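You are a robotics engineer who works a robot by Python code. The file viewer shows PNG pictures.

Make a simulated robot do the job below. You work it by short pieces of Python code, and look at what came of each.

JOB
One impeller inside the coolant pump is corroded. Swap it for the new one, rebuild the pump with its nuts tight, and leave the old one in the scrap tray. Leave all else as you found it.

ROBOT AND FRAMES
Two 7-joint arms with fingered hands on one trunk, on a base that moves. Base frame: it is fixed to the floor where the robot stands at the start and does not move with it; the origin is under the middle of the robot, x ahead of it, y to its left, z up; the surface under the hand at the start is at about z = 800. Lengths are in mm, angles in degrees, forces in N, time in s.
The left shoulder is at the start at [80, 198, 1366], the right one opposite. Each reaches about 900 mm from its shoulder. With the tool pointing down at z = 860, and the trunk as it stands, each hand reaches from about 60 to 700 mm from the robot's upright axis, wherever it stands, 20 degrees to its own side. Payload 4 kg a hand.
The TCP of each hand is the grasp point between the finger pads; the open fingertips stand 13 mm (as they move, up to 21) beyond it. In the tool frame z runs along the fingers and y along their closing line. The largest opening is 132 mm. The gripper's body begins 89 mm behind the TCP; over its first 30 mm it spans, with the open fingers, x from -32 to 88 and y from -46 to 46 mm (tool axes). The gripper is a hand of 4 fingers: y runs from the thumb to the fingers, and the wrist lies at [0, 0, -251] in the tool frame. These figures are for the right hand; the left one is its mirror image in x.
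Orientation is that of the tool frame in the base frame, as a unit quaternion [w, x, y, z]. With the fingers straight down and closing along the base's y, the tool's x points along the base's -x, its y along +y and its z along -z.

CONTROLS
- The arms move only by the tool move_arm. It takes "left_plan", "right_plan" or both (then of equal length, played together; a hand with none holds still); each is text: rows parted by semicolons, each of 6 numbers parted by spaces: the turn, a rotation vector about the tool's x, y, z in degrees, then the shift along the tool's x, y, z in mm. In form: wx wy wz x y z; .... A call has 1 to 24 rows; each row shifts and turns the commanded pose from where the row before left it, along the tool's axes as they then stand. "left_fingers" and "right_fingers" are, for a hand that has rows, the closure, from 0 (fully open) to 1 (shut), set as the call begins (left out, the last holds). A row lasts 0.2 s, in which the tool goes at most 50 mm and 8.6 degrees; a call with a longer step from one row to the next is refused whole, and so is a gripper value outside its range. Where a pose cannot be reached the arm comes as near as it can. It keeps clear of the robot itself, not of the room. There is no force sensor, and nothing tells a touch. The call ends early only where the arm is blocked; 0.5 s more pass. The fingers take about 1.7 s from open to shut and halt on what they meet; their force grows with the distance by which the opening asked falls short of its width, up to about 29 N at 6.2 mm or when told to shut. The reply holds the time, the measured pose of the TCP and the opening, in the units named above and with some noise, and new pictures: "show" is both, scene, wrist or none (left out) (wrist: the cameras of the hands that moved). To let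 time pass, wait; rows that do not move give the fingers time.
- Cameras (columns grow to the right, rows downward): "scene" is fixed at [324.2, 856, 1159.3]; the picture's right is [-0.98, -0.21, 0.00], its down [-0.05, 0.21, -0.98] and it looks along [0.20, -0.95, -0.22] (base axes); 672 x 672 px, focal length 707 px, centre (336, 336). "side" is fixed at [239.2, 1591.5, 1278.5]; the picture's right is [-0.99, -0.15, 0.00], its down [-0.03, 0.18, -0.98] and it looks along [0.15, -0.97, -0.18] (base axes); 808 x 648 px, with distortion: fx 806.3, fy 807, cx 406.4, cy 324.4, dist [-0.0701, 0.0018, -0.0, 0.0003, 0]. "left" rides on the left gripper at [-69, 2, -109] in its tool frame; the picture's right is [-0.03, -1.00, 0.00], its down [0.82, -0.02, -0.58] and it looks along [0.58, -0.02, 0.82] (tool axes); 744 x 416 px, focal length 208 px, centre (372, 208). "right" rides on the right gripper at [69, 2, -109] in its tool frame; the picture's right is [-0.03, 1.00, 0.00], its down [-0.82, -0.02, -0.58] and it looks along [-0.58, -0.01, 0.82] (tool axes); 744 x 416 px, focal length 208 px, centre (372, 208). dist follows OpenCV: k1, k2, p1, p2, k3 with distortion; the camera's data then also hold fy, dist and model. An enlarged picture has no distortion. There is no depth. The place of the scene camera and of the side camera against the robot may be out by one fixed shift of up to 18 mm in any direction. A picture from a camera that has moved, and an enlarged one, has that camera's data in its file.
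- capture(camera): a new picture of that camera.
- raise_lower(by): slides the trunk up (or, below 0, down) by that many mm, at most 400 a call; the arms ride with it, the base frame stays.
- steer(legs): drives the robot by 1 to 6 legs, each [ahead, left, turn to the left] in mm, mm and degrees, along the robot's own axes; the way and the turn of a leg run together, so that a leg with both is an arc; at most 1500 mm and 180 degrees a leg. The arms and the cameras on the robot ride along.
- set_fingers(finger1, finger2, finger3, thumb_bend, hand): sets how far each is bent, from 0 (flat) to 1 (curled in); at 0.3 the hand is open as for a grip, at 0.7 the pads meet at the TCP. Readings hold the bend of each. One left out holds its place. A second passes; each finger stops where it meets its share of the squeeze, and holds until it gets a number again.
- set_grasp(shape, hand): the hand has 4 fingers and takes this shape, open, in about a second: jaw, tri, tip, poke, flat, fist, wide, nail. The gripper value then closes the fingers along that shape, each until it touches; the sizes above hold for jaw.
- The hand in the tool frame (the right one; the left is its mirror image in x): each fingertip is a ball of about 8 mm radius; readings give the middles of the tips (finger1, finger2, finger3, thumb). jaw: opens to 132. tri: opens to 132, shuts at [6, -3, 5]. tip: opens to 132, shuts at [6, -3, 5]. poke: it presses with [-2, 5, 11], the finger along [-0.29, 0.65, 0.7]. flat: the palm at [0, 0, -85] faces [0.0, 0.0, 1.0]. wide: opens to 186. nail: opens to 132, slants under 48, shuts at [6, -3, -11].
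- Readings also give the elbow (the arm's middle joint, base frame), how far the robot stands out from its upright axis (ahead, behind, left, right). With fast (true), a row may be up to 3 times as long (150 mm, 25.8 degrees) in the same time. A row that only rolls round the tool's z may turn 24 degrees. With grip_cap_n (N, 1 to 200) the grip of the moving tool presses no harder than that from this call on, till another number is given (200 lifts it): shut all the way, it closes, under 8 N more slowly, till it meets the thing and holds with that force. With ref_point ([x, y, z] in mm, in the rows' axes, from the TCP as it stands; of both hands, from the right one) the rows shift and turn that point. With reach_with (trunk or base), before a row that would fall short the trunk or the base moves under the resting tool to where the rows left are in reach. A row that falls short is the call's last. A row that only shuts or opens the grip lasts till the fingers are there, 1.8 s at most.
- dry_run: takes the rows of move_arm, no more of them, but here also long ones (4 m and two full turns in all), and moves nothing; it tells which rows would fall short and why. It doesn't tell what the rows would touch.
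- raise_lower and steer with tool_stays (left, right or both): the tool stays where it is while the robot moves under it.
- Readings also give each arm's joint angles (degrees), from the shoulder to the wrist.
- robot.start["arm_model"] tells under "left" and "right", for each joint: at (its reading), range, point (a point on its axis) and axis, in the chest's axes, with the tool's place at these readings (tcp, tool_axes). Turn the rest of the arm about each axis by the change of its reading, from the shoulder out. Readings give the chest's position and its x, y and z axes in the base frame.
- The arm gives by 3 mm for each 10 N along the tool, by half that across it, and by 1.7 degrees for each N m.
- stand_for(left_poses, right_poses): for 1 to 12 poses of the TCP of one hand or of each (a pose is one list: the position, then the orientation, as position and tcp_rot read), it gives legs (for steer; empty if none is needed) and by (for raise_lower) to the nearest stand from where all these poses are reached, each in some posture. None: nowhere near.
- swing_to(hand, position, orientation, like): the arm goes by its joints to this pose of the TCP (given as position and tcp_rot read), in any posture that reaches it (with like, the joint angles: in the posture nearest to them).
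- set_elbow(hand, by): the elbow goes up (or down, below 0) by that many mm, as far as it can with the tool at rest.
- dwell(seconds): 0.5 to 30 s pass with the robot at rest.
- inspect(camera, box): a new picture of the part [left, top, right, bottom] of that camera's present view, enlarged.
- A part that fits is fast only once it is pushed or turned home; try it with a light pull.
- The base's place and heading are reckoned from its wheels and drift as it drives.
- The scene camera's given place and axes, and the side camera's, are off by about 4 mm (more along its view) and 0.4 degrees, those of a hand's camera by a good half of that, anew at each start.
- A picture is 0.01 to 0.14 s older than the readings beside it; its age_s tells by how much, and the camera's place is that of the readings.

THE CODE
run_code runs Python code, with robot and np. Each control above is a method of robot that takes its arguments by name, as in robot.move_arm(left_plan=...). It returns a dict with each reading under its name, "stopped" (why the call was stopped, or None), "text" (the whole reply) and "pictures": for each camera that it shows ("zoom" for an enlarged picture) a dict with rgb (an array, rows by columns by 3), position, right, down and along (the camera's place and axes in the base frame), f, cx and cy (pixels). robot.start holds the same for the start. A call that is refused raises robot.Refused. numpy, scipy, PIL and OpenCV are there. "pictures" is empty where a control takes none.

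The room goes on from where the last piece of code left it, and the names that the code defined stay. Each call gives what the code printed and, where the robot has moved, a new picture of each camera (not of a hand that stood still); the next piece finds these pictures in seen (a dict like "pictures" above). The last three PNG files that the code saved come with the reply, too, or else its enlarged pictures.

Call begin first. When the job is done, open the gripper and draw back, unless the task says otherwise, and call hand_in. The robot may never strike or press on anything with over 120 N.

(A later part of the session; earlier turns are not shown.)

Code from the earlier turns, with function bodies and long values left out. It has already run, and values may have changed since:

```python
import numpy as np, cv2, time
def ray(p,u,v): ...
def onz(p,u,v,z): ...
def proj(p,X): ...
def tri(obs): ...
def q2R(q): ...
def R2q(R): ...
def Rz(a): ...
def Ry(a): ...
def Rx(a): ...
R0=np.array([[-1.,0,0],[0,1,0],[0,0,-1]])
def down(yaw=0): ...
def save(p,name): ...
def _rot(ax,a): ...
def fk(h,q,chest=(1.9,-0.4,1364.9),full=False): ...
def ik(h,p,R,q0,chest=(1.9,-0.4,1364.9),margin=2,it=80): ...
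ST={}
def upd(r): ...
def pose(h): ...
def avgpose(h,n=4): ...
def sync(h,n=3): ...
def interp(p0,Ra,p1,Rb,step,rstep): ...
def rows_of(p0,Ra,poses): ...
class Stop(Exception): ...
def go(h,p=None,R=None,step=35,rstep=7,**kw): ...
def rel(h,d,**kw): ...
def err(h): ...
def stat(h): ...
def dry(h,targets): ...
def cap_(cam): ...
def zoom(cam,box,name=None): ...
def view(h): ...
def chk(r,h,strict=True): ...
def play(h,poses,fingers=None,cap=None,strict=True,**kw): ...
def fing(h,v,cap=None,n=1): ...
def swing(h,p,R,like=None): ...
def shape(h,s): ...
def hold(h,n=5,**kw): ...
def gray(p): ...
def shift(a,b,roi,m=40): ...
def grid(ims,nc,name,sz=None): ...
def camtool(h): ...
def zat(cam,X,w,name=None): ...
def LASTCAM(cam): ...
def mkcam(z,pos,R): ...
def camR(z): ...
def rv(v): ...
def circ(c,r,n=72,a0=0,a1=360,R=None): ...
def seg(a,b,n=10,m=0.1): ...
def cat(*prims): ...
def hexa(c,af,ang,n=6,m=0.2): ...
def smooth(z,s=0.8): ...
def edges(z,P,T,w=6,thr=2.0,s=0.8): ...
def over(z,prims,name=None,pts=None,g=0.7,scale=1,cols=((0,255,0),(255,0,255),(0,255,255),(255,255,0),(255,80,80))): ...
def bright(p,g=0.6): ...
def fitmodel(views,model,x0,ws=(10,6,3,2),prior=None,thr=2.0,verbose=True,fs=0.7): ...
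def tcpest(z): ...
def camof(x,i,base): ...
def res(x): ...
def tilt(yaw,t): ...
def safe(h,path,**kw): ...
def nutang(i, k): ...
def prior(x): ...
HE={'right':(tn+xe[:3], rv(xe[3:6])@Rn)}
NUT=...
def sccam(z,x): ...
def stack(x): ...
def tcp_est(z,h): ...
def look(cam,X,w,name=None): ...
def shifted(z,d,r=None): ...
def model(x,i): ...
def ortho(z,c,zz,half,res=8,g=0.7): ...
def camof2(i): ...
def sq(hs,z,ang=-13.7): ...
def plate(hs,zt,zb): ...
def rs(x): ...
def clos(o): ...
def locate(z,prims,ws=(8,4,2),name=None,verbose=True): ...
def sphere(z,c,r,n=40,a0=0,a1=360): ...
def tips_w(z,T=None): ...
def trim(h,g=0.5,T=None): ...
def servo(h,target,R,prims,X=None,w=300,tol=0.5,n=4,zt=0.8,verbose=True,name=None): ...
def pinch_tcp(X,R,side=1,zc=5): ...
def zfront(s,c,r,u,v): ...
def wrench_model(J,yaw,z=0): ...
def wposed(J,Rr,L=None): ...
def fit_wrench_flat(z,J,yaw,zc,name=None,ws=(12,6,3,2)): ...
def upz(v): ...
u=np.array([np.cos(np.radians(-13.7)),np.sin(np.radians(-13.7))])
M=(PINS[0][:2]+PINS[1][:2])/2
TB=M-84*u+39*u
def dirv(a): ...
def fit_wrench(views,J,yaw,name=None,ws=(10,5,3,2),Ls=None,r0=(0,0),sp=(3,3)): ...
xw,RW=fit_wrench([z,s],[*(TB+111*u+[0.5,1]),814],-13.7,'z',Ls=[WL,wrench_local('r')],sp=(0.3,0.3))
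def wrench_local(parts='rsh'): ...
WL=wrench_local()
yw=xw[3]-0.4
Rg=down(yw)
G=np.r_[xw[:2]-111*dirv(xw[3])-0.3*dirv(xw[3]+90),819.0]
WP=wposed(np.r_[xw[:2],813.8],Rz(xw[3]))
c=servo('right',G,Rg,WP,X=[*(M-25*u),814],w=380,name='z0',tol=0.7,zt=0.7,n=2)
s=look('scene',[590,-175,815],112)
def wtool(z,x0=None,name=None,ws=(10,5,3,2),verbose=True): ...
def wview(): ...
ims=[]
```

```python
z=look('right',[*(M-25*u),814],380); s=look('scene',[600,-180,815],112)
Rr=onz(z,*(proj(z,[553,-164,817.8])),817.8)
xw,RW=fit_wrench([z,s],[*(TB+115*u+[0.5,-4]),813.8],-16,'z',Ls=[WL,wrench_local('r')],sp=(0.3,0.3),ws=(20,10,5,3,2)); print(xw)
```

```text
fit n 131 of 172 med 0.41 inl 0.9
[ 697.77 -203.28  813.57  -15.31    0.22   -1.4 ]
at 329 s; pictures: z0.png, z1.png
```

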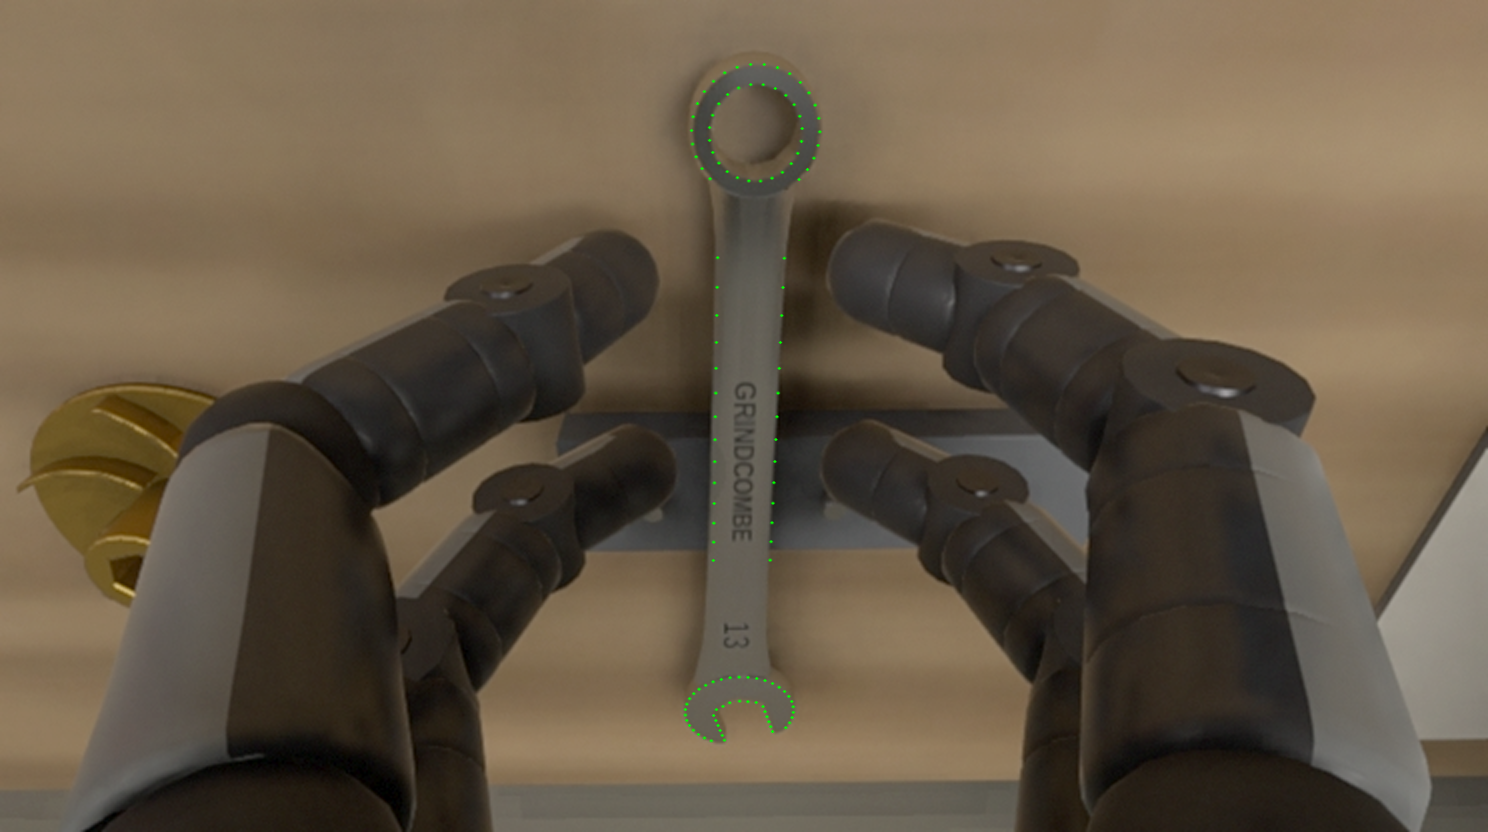

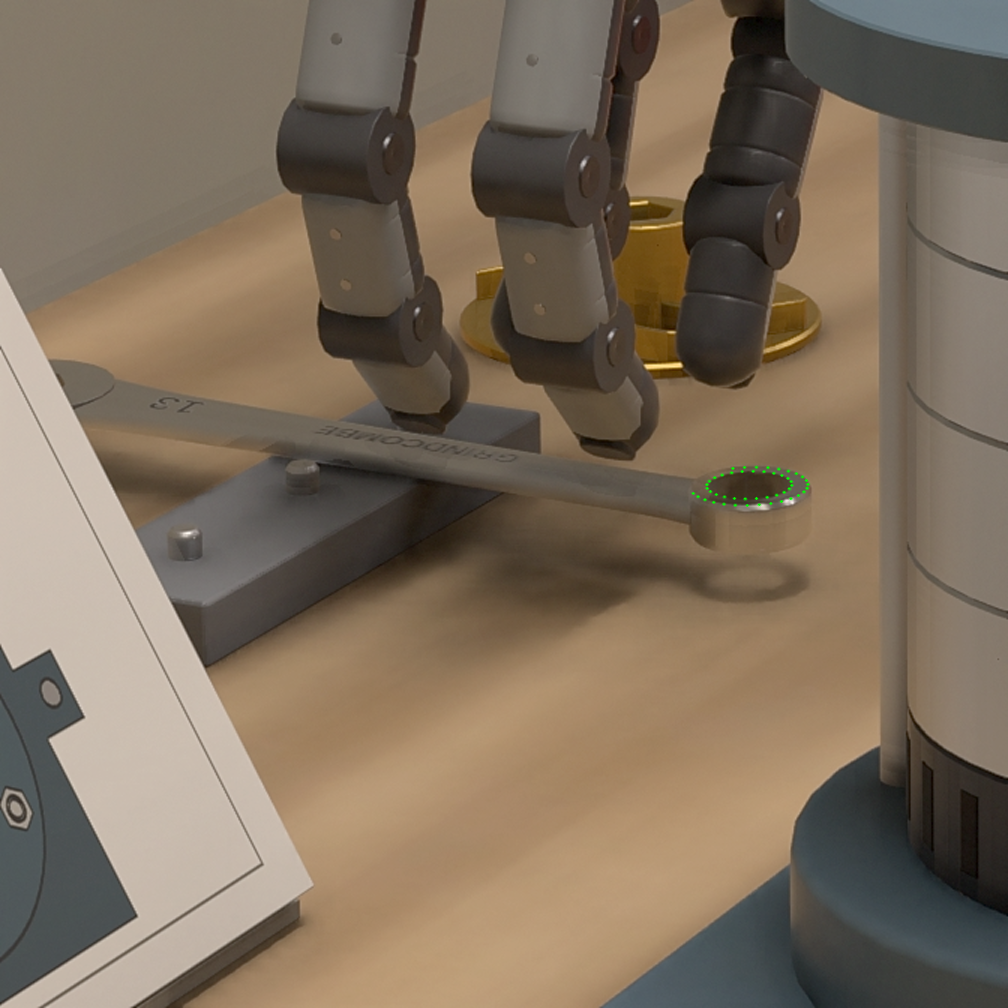

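```python
LJ=116
yw=xw[3]-0.6; Rg=down(yw); G=np.r_[xw[:2]-LJ*dirv(xw[3])-0.3*dirv(xw[3]+90),820.4]; print(G)
go('right',G+[0,0,4],Rg,step=5); go('right',G,step=1.5); hold('right',2); stat('right')
WP=wposed(np.r_[xw[:2],813.8],Rz(xw[3]))
c=servo('right',G,Rg,WP,X=[*(M-25*u),814],w=380,tol=0.7,zt=0.6,n=2)
xt=wtool(wview(),np.array([LJ,0.9,-6.6,0.6,0,0])); print(xt)
for o in (16,10.5):
    print(fing('right',clos(o),cap=200,n=2),ST['right_fingertips'])
    xt=wtool(wview(),xt); print(xt)
rel('right',[0,0,3],step=1.5); print(ST['right_opening'],ST['right_fingertips'])
xt=wtool(wview(),xt); print(xt)
ims=[look('scene',[590,-175,815],112)]
for i in range(2):
    upd(robot.dwell(seconds=1.5)); print(ST['right_opening'],ST['right_fingertips'])
    xt=wtool(wview(),xt,name='z0'); print(xt)
    if abs(xt[5])>12: break
ims.append(look('scene',[590,-175,815],112))
grid([bright(i['rgb'][200:430,0:580],0.7) for i in ims],1,'z1',(1160,460))
```

```text
[ 585.8  -172.94  820.4 ]
right pos [ 586.6 -172.3  820.6] err [0.8  0.64 0.2 ] [-0.08  0.24  0.17] open 24.5 q [-2.7, 29.0, 11.7, 35.6, 152.9, 91.4, 81.4] chest 1429.7 t 331.3
  servo 0 e [-0.21 -0.18  1.01] rot [0.01 0.23 0.08] fit [-0.26 -0.55  0.8 ]
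  servo 1 e [-0.65  0.51 -0.53] rot [ 0.    0.55 -0.03] fit [-0.37  0.12  0.53]
  servo 2 e [ 0.22 -0.05  0.18] rot [-0.05  0.25  0.04] fit [ 0.25 -0.3   0.27]
fit n 102 of 124 med 0.28 inl 0.88
[116.19   1.45  -6.61   0.61  -0.64  -2.63]
15.6 [[18.1, 16.0, 4.6], [-17.8, 18.0, 5.5], [-17.7, -17.1, 6.3], [17.4, -15.4, 4.6]]
fit n 93 of 124 med 0.28 inl 0.91
[116.14   4.01  -6.01   1.89  -0.69  -2.52]
9.6 [[17.4, 6.0, 2.0], [-18.4, 9.2, 2.7], [-18.1, -10.9, 3.8], [18.5, -6.0, 3.1]]
fit n 52 of 124 med 0.35 inl 0.87
[113.08   2.12  -3.69   0.72   0.83  -6.39]
11.0 [[18.0, 14.3, 5.5], [-18.2, 14.5, 6.1], [-17.6, -13.9, 5.4], [17.6, -13.3, 5.0]]
fit n 105 of 124 med 0.3 inl 0.86
[117.64   1.88  -6.69   0.53  -2.34  -2.51]
11.5 [[18.0, 14.3, 5.5], [-18.1, 14.2, 5.4], [-17.6, -13.9, 5.4], [17.6, -13.3, 5.0]]
fit n 101 of 124 med 0.37 inl 0.89
[117.46   2.01  -6.58   0.65  -2.39  -2.57]
11.5 [[18.0, 14.3, 5.5], [-18.1, 14.2, 5.4], [-17.6, -13.9, 5.4], [17.6, -13.3, 5.0]]
fit n 109 of 124 med 0.35 inl 0.85
[117.46   2.06  -6.61   0.67  -2.38  -2.65]
at 339 s; pictures: scene, right, side, z0.png, z1.png
```

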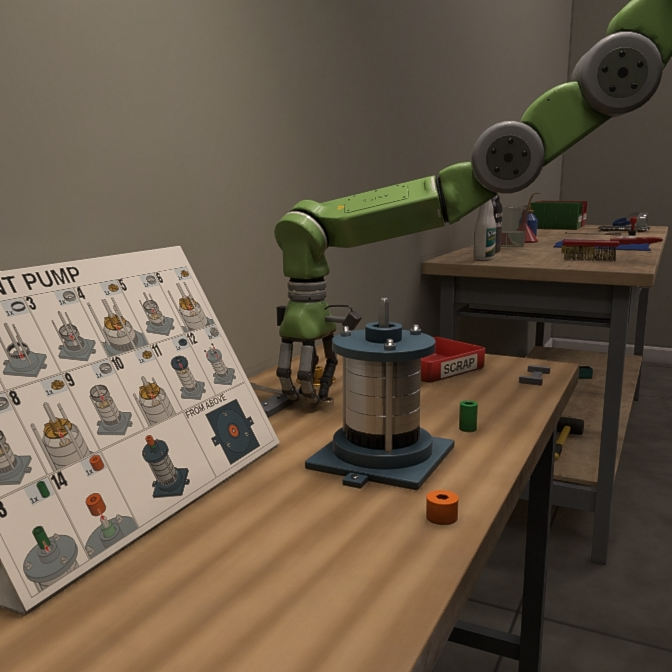

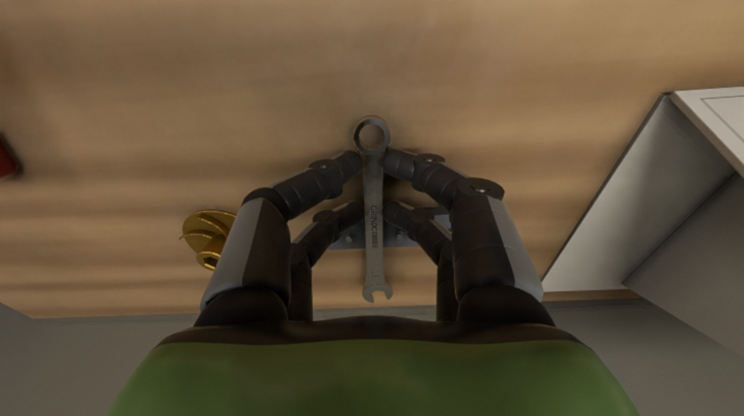

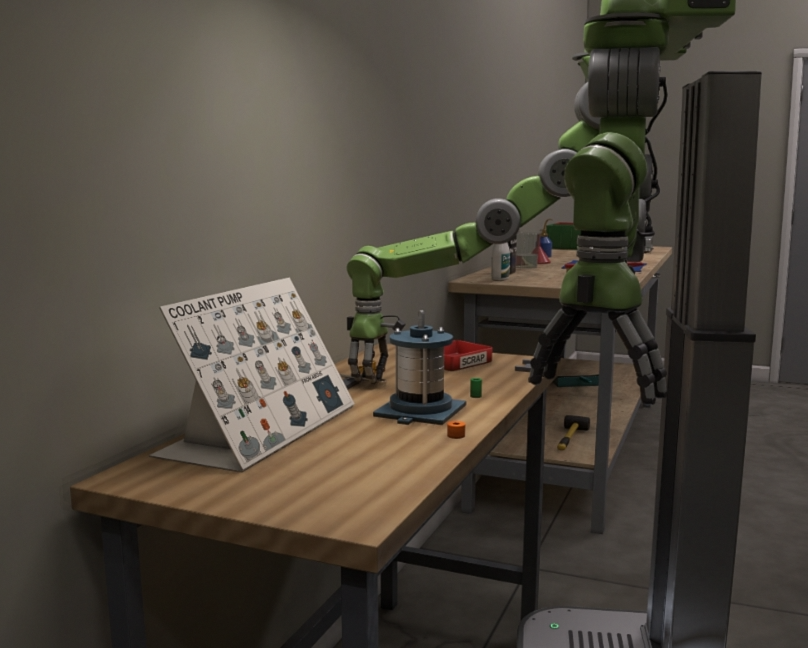

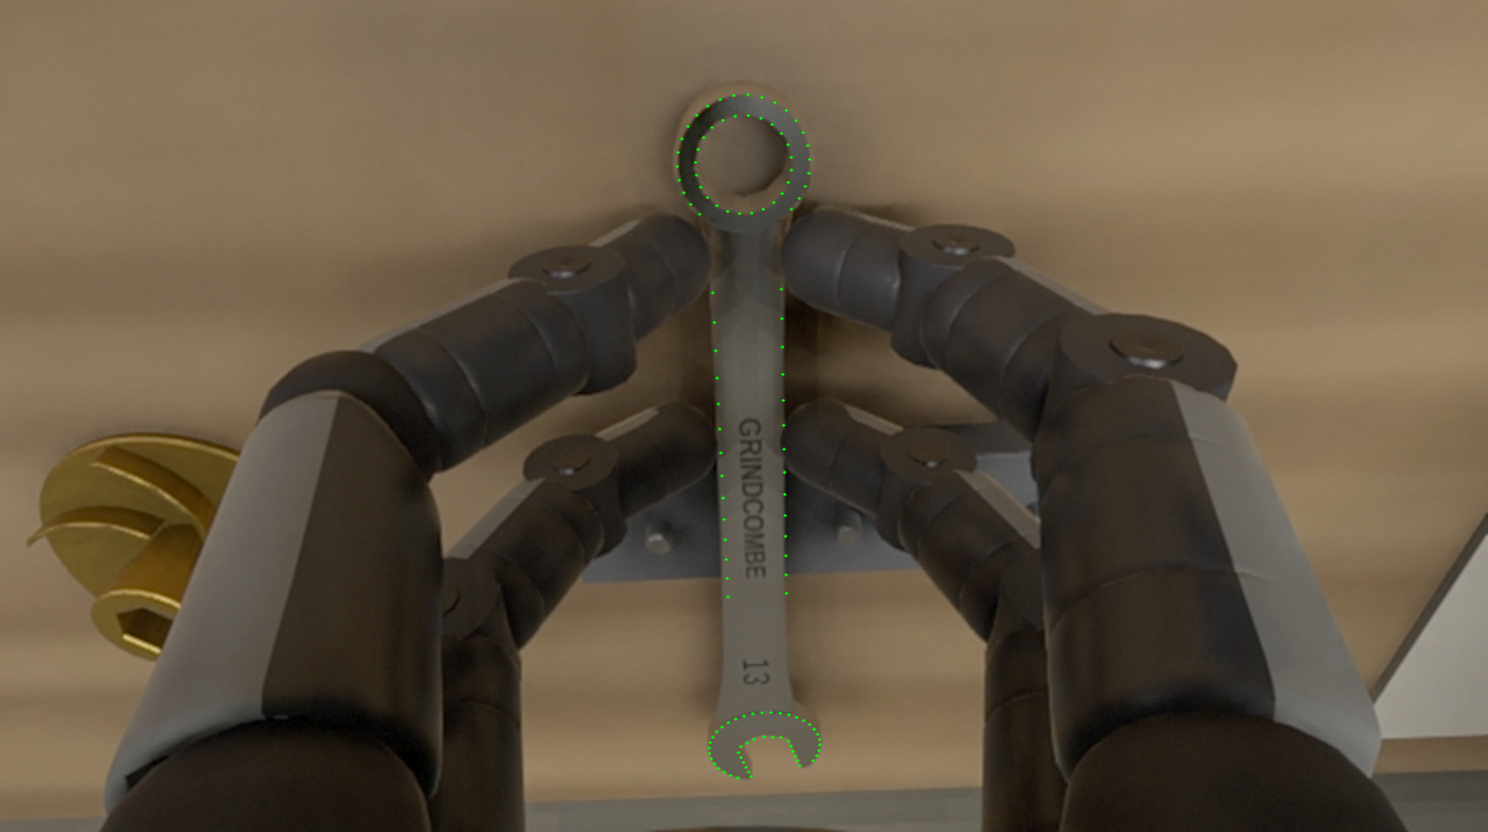

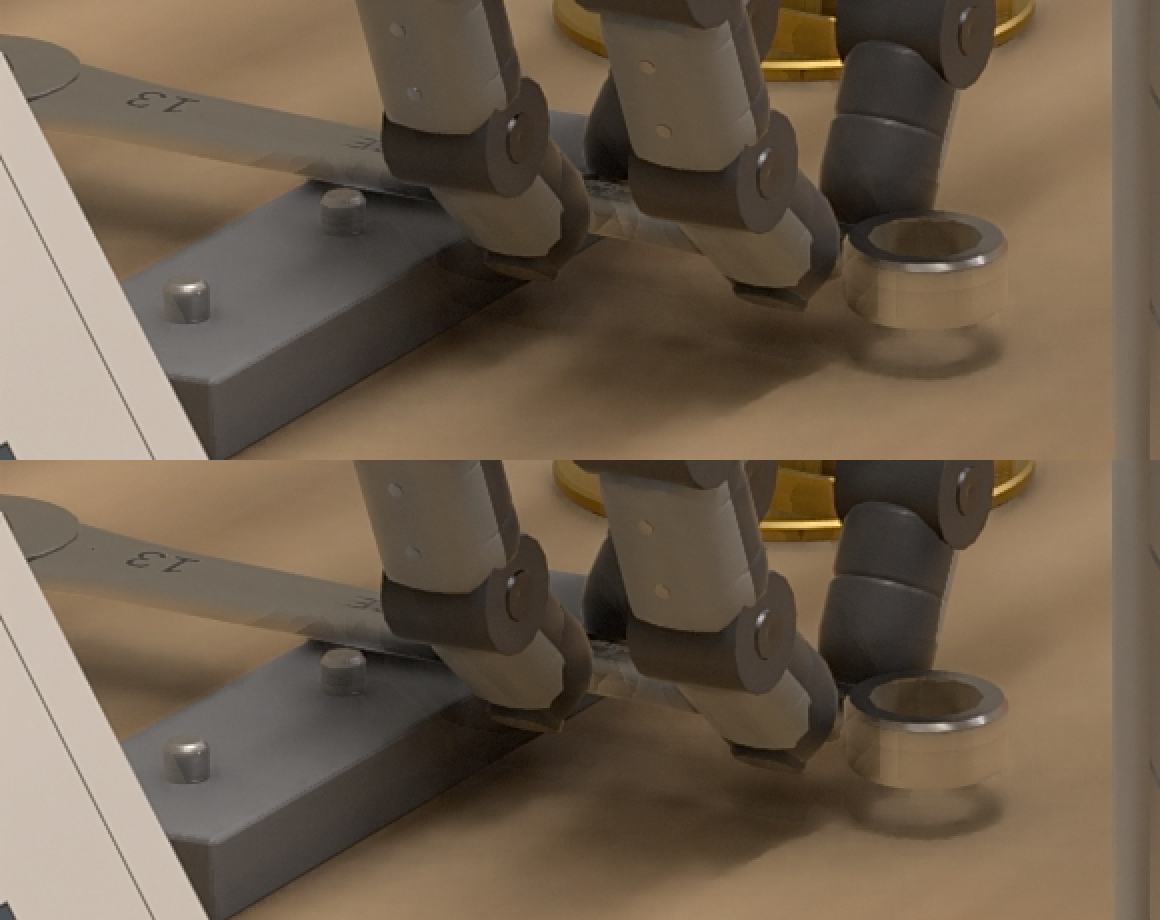

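```python
rel('right',[0,0,-2],step=1)
fing('right',clos(18),n=2); fing('right',clos(36),n=2)
rel('right',[0,0,22],step=5); hold('right',2)
z=look('right',[*(M-25*u),814],380); s=look('scene',[600,-180,815],112)
xw,RW=fit_wrench([z,s],[*xw[:2],813.8],xw[3],'z',Ls=[WL,wrench_local('r')],sp=(0.3,0.3),ws=(20,10,5,3,2)); print(xw)
RING=xw[:2]-150*dirv(xw[3]); yw=xw[3]-0.3
Rg=Rz(yw)@Ry(6)@R0; G=pinch_tcp([*RING,814.6],Rg); print(RING,G)
go('right',G+[0,0,15],Rg,step=8); go('right',G+[0,0,3],step=4); go('right',G,step=1.5); hold('right',2); stat('right')
WP=wposed(np.r_[xw[:2],813.8],Rz(xw[3]))
c=servo('right',G,Rg,WP,X=[*(M-45*u),814],w=380,tol=0.5,zt=0.6,n=3,name='z0')
s=look('scene',[590,-175,815],112); over(s,[sphere(s,t,8) for t in tips_w(c)],'z1',scale=1.5);
```

```text
fit n 127 of 172 med 0.39 inl 0.87
[ 700.32 -203.58  813.87  -15.03    0.04   -1.71]
[ 555.45 -164.69] [ 573.22 -169.56  817.69]
right pos [ 572.6 -167.5  816.5] err [-0.62  2.06 -1.19] [ 0.12 -0.    0.13] open 35.9 q [-2.3, 35.1, 7.7, 29.7, 154.1, 93.4, 79.1] chest 1431.1 t 347.0
  servo 0 e [-0.31  0.24  0.74] rot [0.08 0.05 0.58] fit [ 0.01 -0.72  1.11]
  servo 1 e [ 0.48 -0.03  0.25] rot [0.08 0.01 0.7 ] fit [-0.23 -0.58  0.17]
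at 348 s; pictures: scene, right, side, z0.png, z1.png
```

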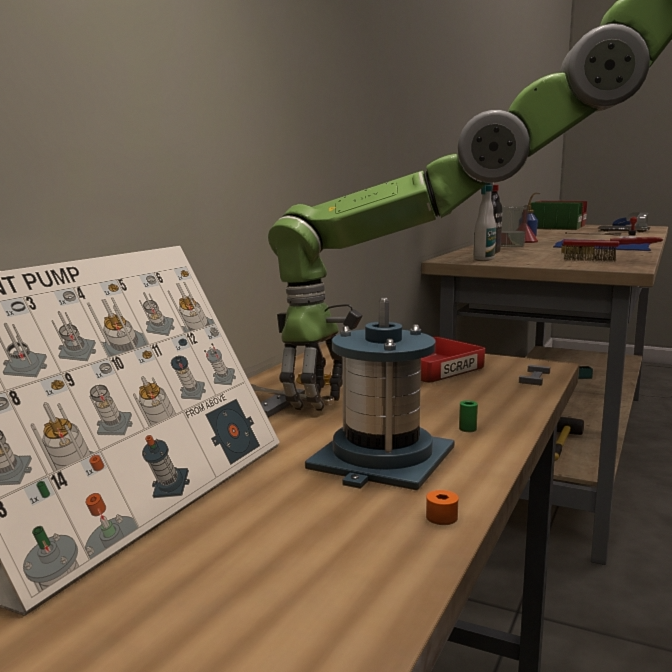

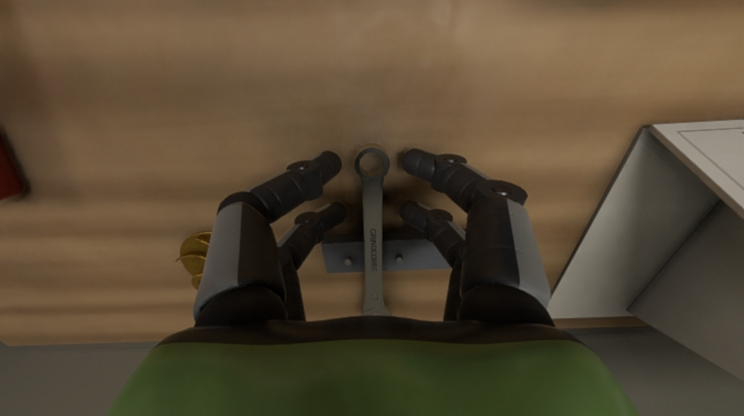

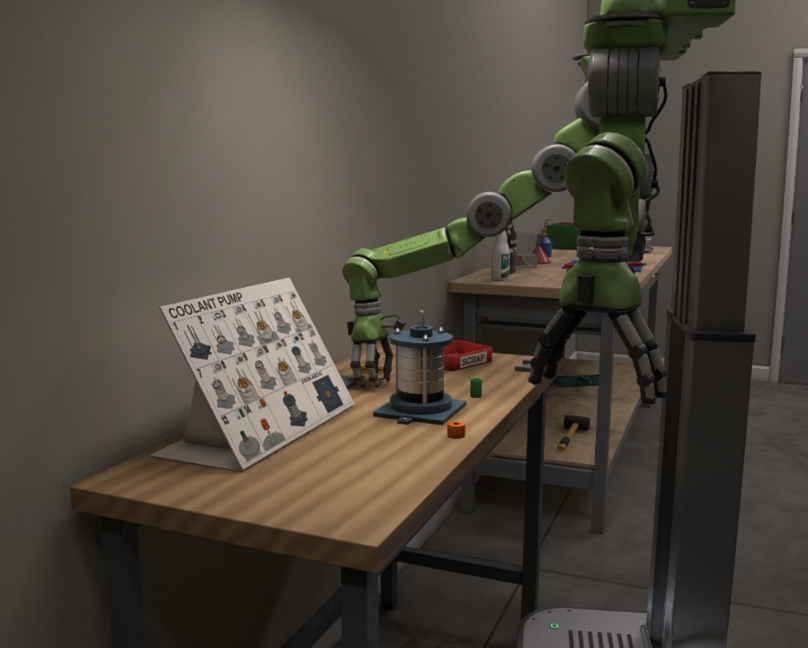

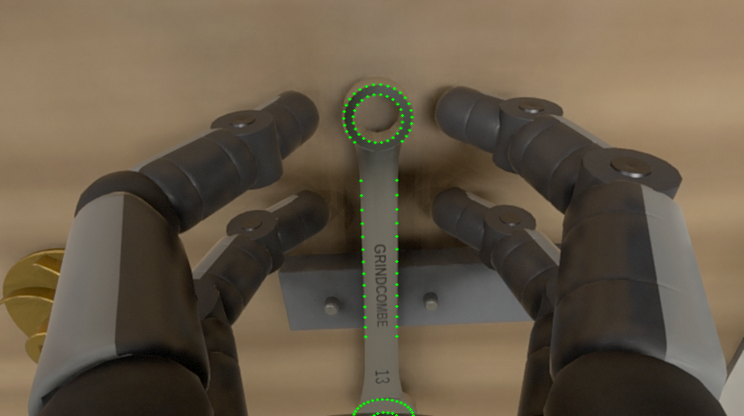

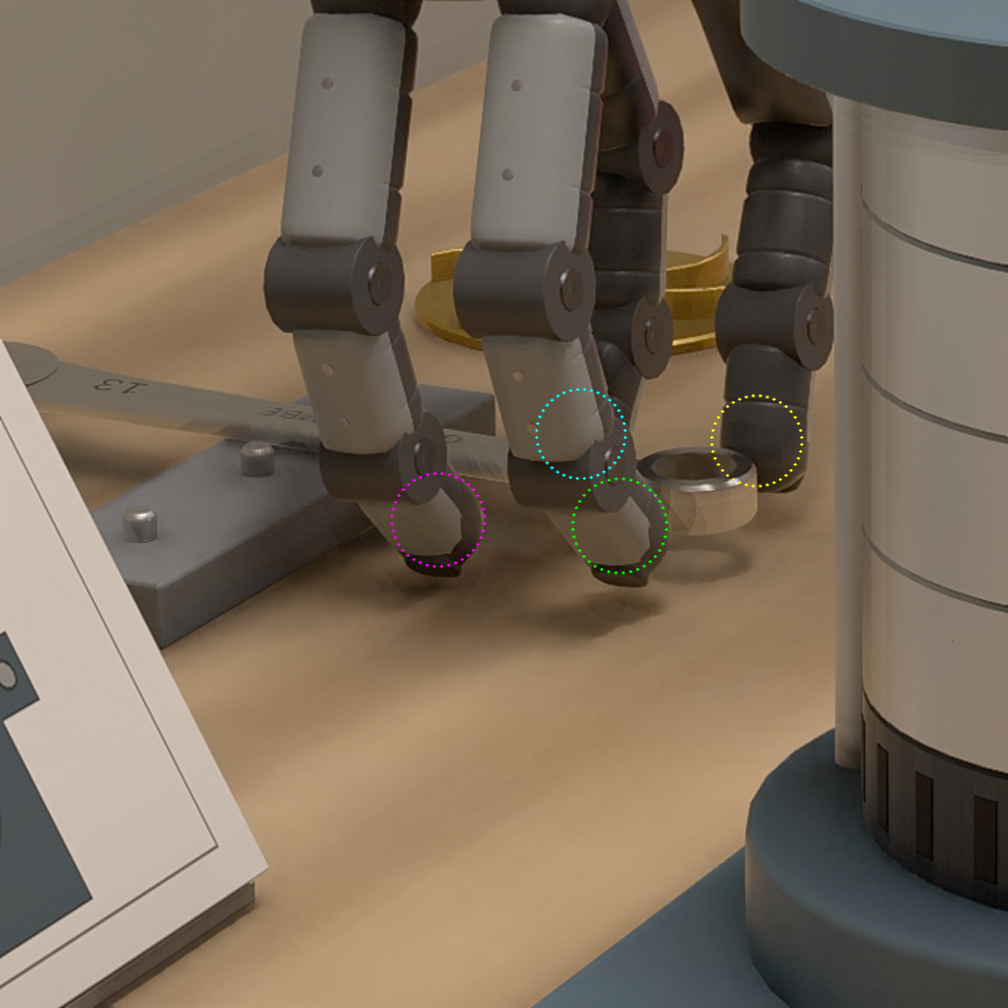

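```python
ims=[]
def snap(X=[590,-175,820]): ims.append(look('scene',X,112))
print(fing('right',1.0,cap=7),ST['right_fingertips']); snap()
upd(robot.dwell(seconds=1.5)); print(ST['right_opening'],ST['right_fingertips']); snap()
rel('right',[0,0,3],step=1.5); print(ST['right_opening'],ST['right_fingertips']); snap()
z=wview(); save(bright(z),'z0')
grid([bright(i['rgb'][150:430,0:580],0.7) for i in ims],2,'z1',(870,420))
```

```text
11.2 [[17.8, 16.2, 6.6], [-18.3, 13.6, 6.0], [-18.6, -13.2, 6.0], [18.2, -16.5, 6.2]]
10.4 [[17.7, 14.7, 5.6], [-17.8, 7.3, 2.9], [-17.9, -6.4, 3.1], [17.5, -13.9, 4.6]]
10.5 [[17.7, 15.4, 5.1], [-17.8, 7.3, 2.9], [-17.9, -6.4, 3.1], [17.3, -14.8, 5.5]]
at 351 s; pictures: scene, right, side, z0.png, z1.png
```

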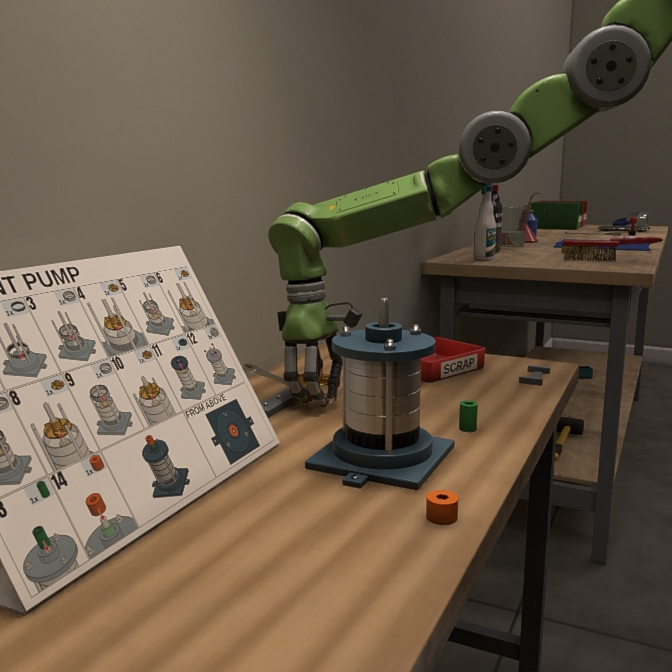

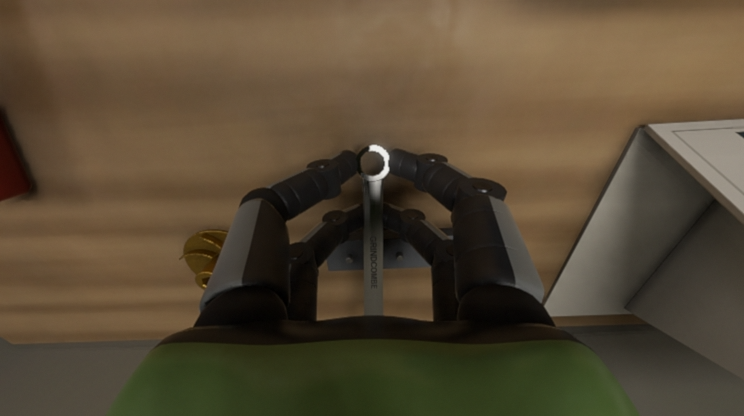

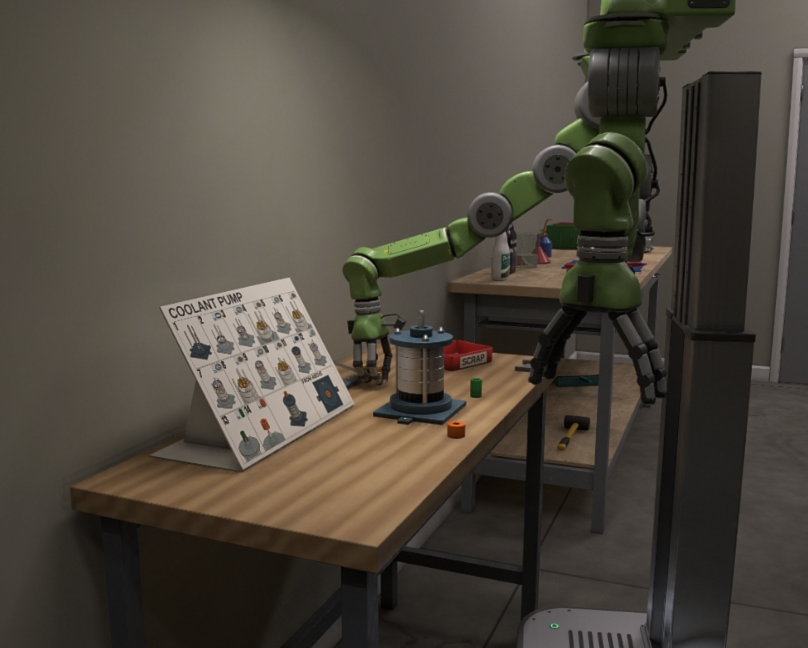

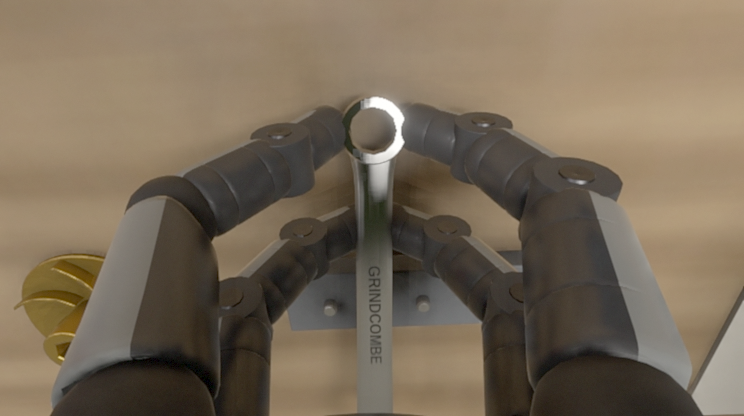

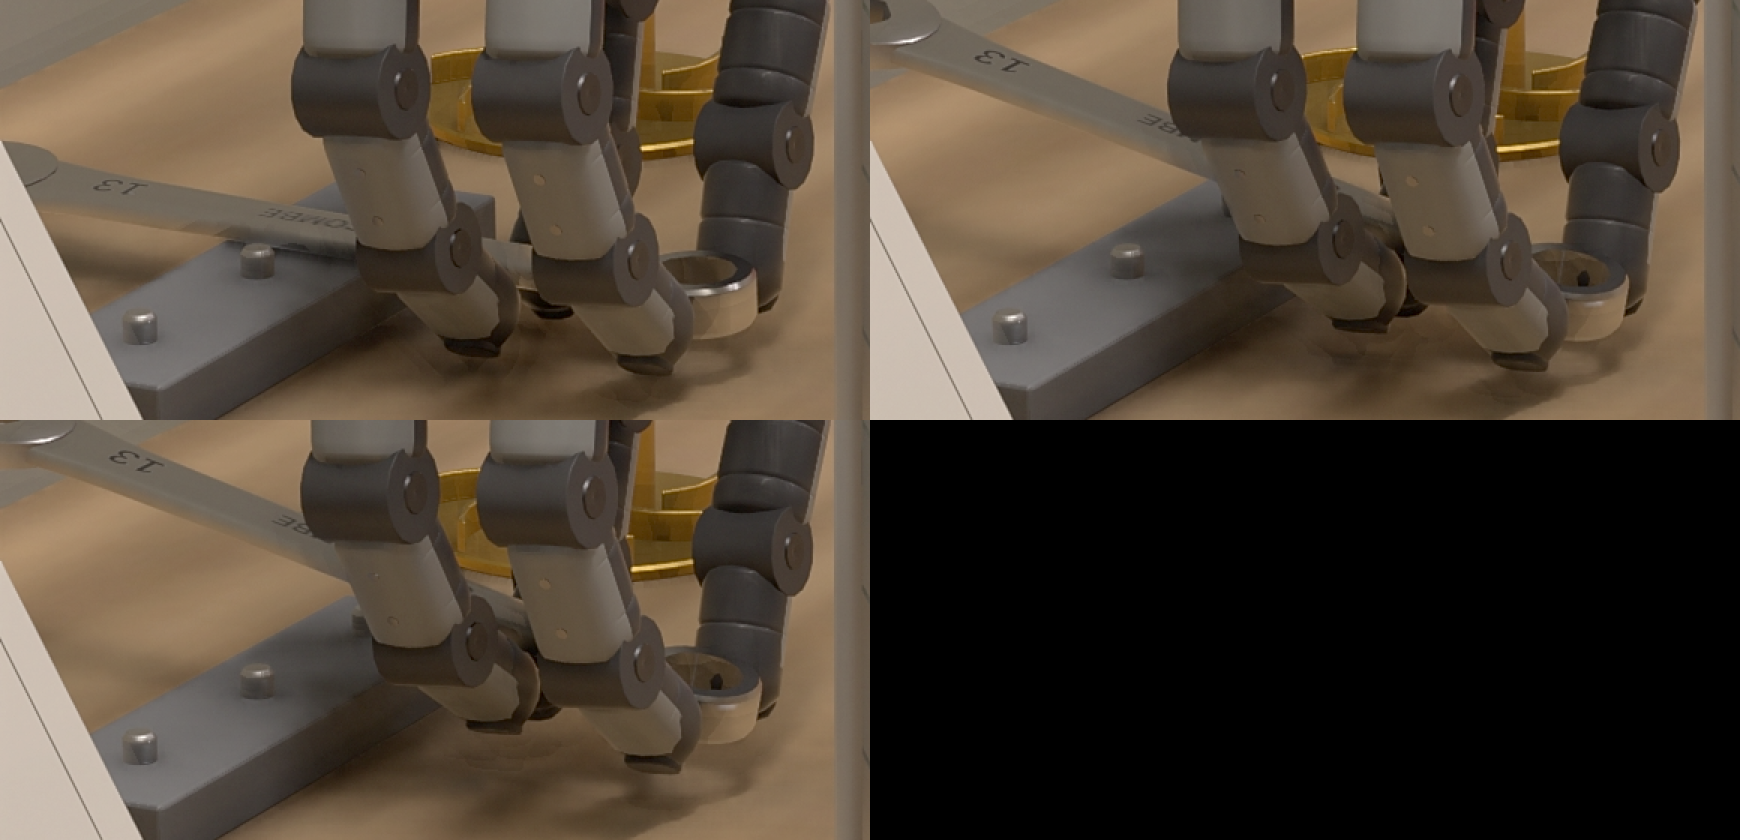

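```python
ims=[]; hs=[]
for cap in (7,14,200):
    print(cap,fing('right',1.0,cap=cap,n=3),ST['right_fingertips'])
    upd(robot.dwell(seconds=2.5)); print(ST['right_opening'],ST['right_fingertips']); ims.append(look('scene',[610,-175,830],130))
    hs.append(zoom('right',[372-100,125,372+100,125+112]))
grid([bright(i['rgb'][150:470,0:650],0.7) for i in ims],2,'z1',(870,428))
grid([bright(i) for i in hs],2,'z0')
```

```text
7 10.5 [[17.7, 15.4, 5.1], [-17.8, 7.3, 2.9], [-17.9, -6.4, 3.1], [17.3, -14.8, 5.5]]
10.4 [[18.4, 15.4, 5.6], [-17.8, 7.3, 2.9], [-17.9, -6.4, 3.1], [18.3, -13.4, 5.1]]
14 10.0 [[18.2, 15.2, 5.0], [-18.7, 5.0, 2.0], [-18.2, -5.2, 2.2], [18.3, -13.4, 5.1]]
10.0 [[18.2, 15.2, 5.0], [-18.7, 5.0, 2.0], [-18.2, -5.2, 2.2], [18.3, -13.4, 5.1]]
200 10.6 [[18.2, 15.2, 5.0], [-18.7, 5.0, 2.0], [-18.7, -4.5, 1.9], [18.9, -13.5, 3.9]]
10.3 [[18.2, 15.2, 5.0], [-18.7, 5.0, 2.0], [-18.7, -4.5, 1.9], [18.8, -12.8, 5.0]]
at 361 s; pictures: scene, side, z1.png, z0.png
```

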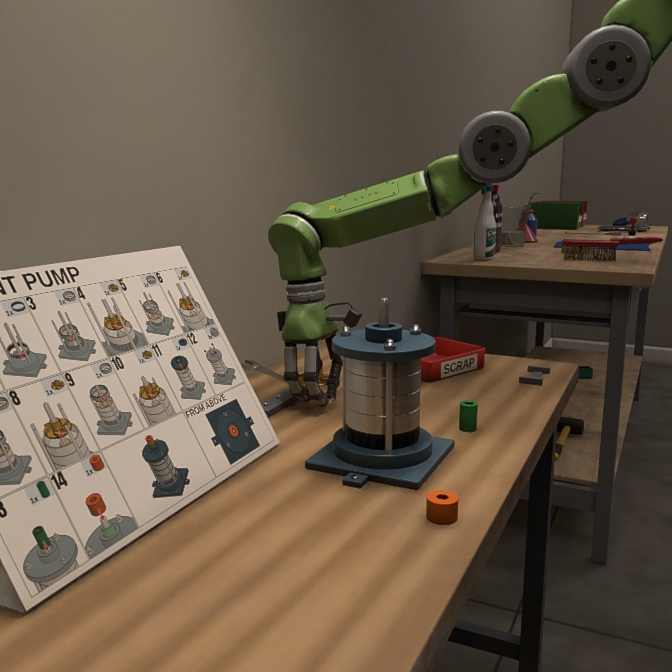

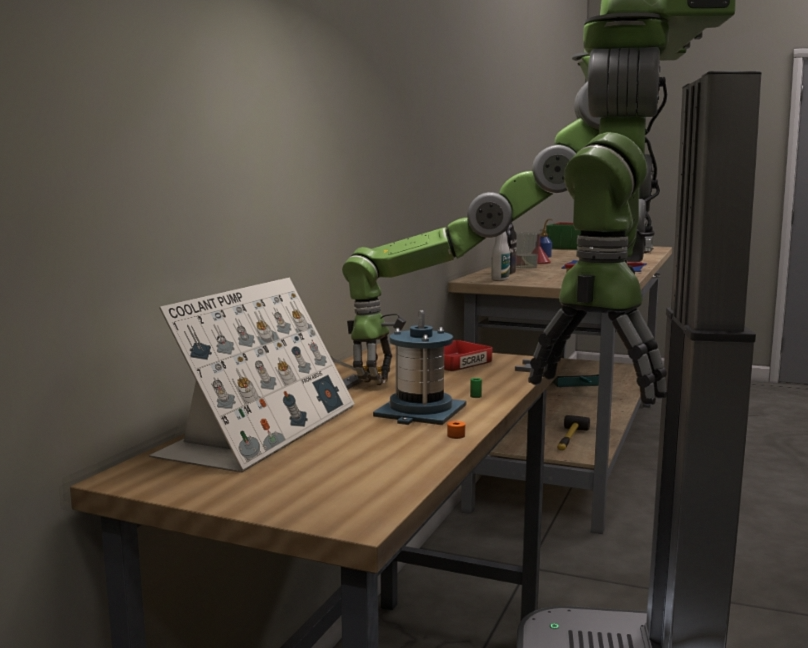

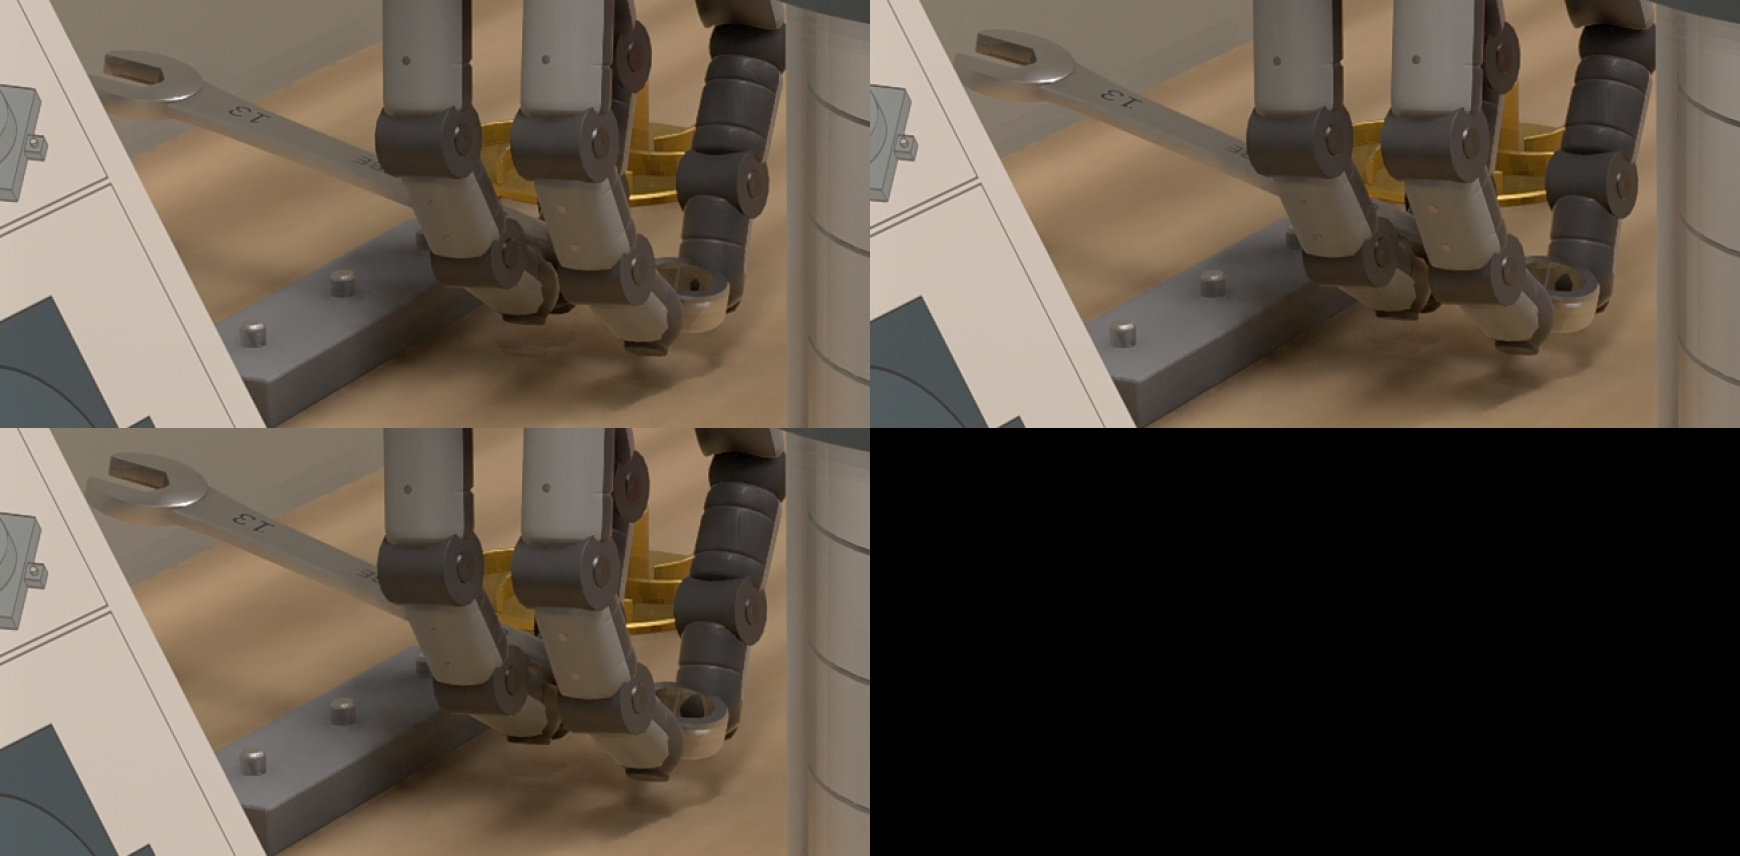

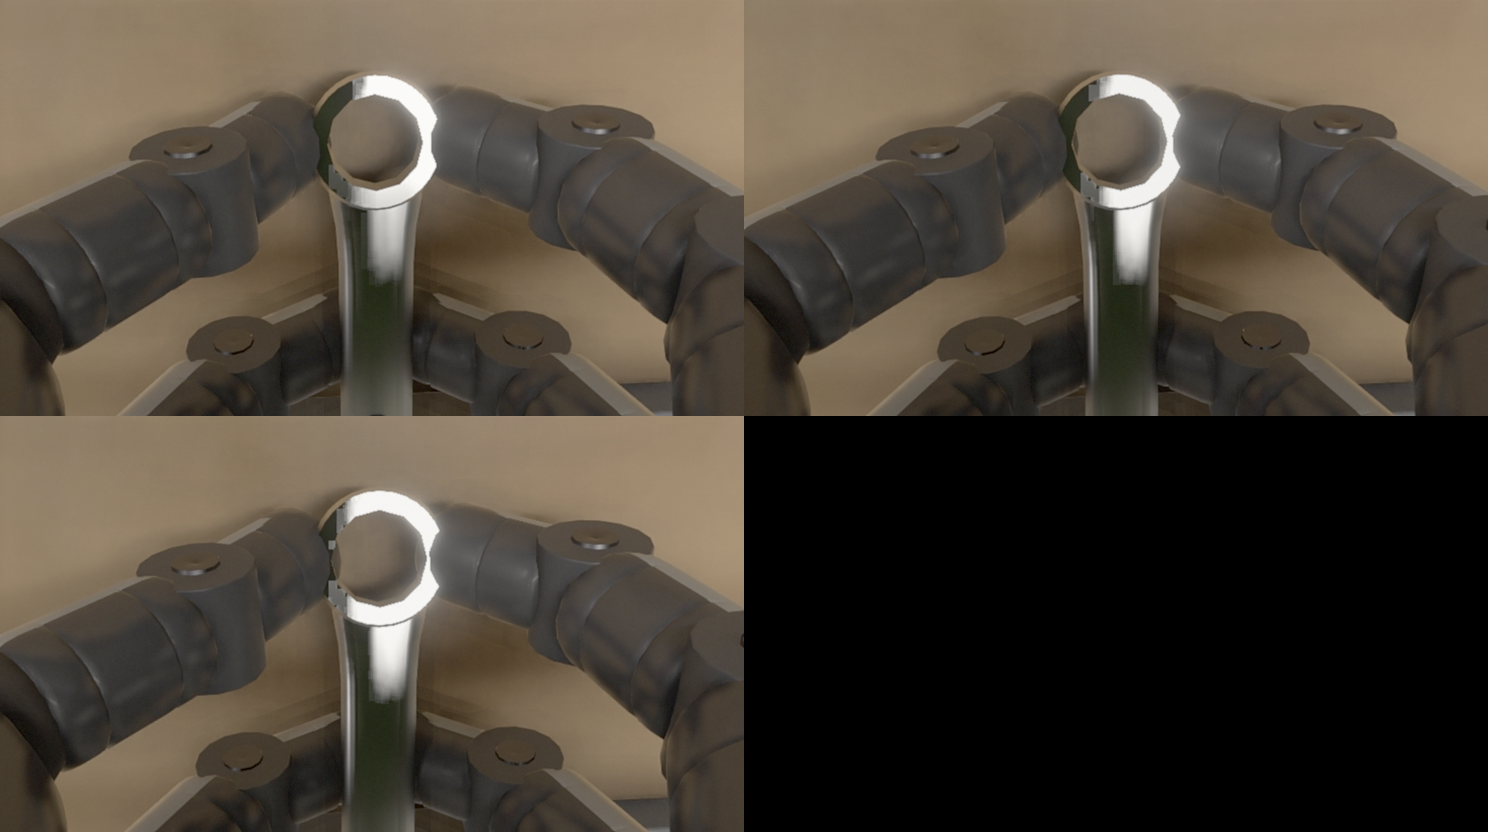

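```python
def Rwr(yaw,pitch): return Rz(yaw)@Ry(pitch)@R0
print(dry('right',[([560,-180,870],Rwr(-15,10)),([440,-200,900],Rwr(0,20)),([350,-150,990],Rwr(31.5,21))]))
for k,dirs in dict(A=(-88.5,-28.5,0,31.5),B=(-28.5,31.5,60,91.5),C=(31.5,60,91.5,120,151.5)).items():
    for d in dirs:
        T=np.r_[NUT[k]-133*dirv(d),960]
        q,e=ik('right',T,Rwr(d,21),[-30,-15,70,55,120,150,50-d],chest=(2,0,1429))
        print(k,d,T,q,round(e,1))
```

```text
every row is in reach
right fingertips at the last pose, as now bent (base frame): [[327.0, -147.0, 992.0], [361.0, -137.0, 982.0], [366.0, -145.0, 982.0], [340.0, -171.0, 993.0]]
A -88.5 [423.47 197.52 960.  ] [-39.37  36.65 -23.26  97.31 152.47 128.08 170.  ] 36.9
A -28.5 [310.06 128.03 960.  ] [-42.54  -5.43  42.44  68.12 144.31 144.   110.72] 0.0
A 0 [293.95  64.57 960.  ] [-40.88 -16.14  59.12  58.4  125.5  159.1   66.18] 0.0
A 31.5 [313.55  -4.93 960.  ] [-37.79 -23.83  73.75  46.72 110.31 161.82  24.79] 0.0
B -28.5 [288.8   40.78 960.  ] [-34.27 -25.21  54.91  75.5  138.03 150.67  97.29] 0.0
B 31.5 [292.28 -92.18 960.  ] [-27.9  -43.16  81.94  57.23 108.07 159.91  15.48] 0.0
B 60 [ 339.18 -137.87  960.  ] [-24.43 -39.83  78.49  58.61 103.87 151.35 -12.15] 0.0
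B 91.5 [ 409.16 -155.64  960.  ] [-22.04 -30.39  67.36  64.   107.36 137.38 -36.65] 0.0
C 31.5 [378.47 -66.97 960.  ] [-25.4  -17.6   72.05  41.09 108.75 158.08  14.38] 0.0
C 60 [ 425.37 -112.66  960.  ] [-22.7  -14.38  67.75  43.21 105.6  148.74 -11.61] 0.0
C 91.5 [ 495.36 -130.43  960.  ] [-20.88  -6.34  56.61  48.65 110.39 133.18 -34.09] 0.0
C 120 [ 558.37 -112.66  960.  ] [-20.64   2.6   44.51  53.51 118.73 119.18 -52.97] 0.0
C 151.5 [608.76 -60.94 960.  ] [-21.81  10.89  34.48  55.55 130.56 105.7  -74.28] 0.0
at 361 s; pictures: scene, side
```

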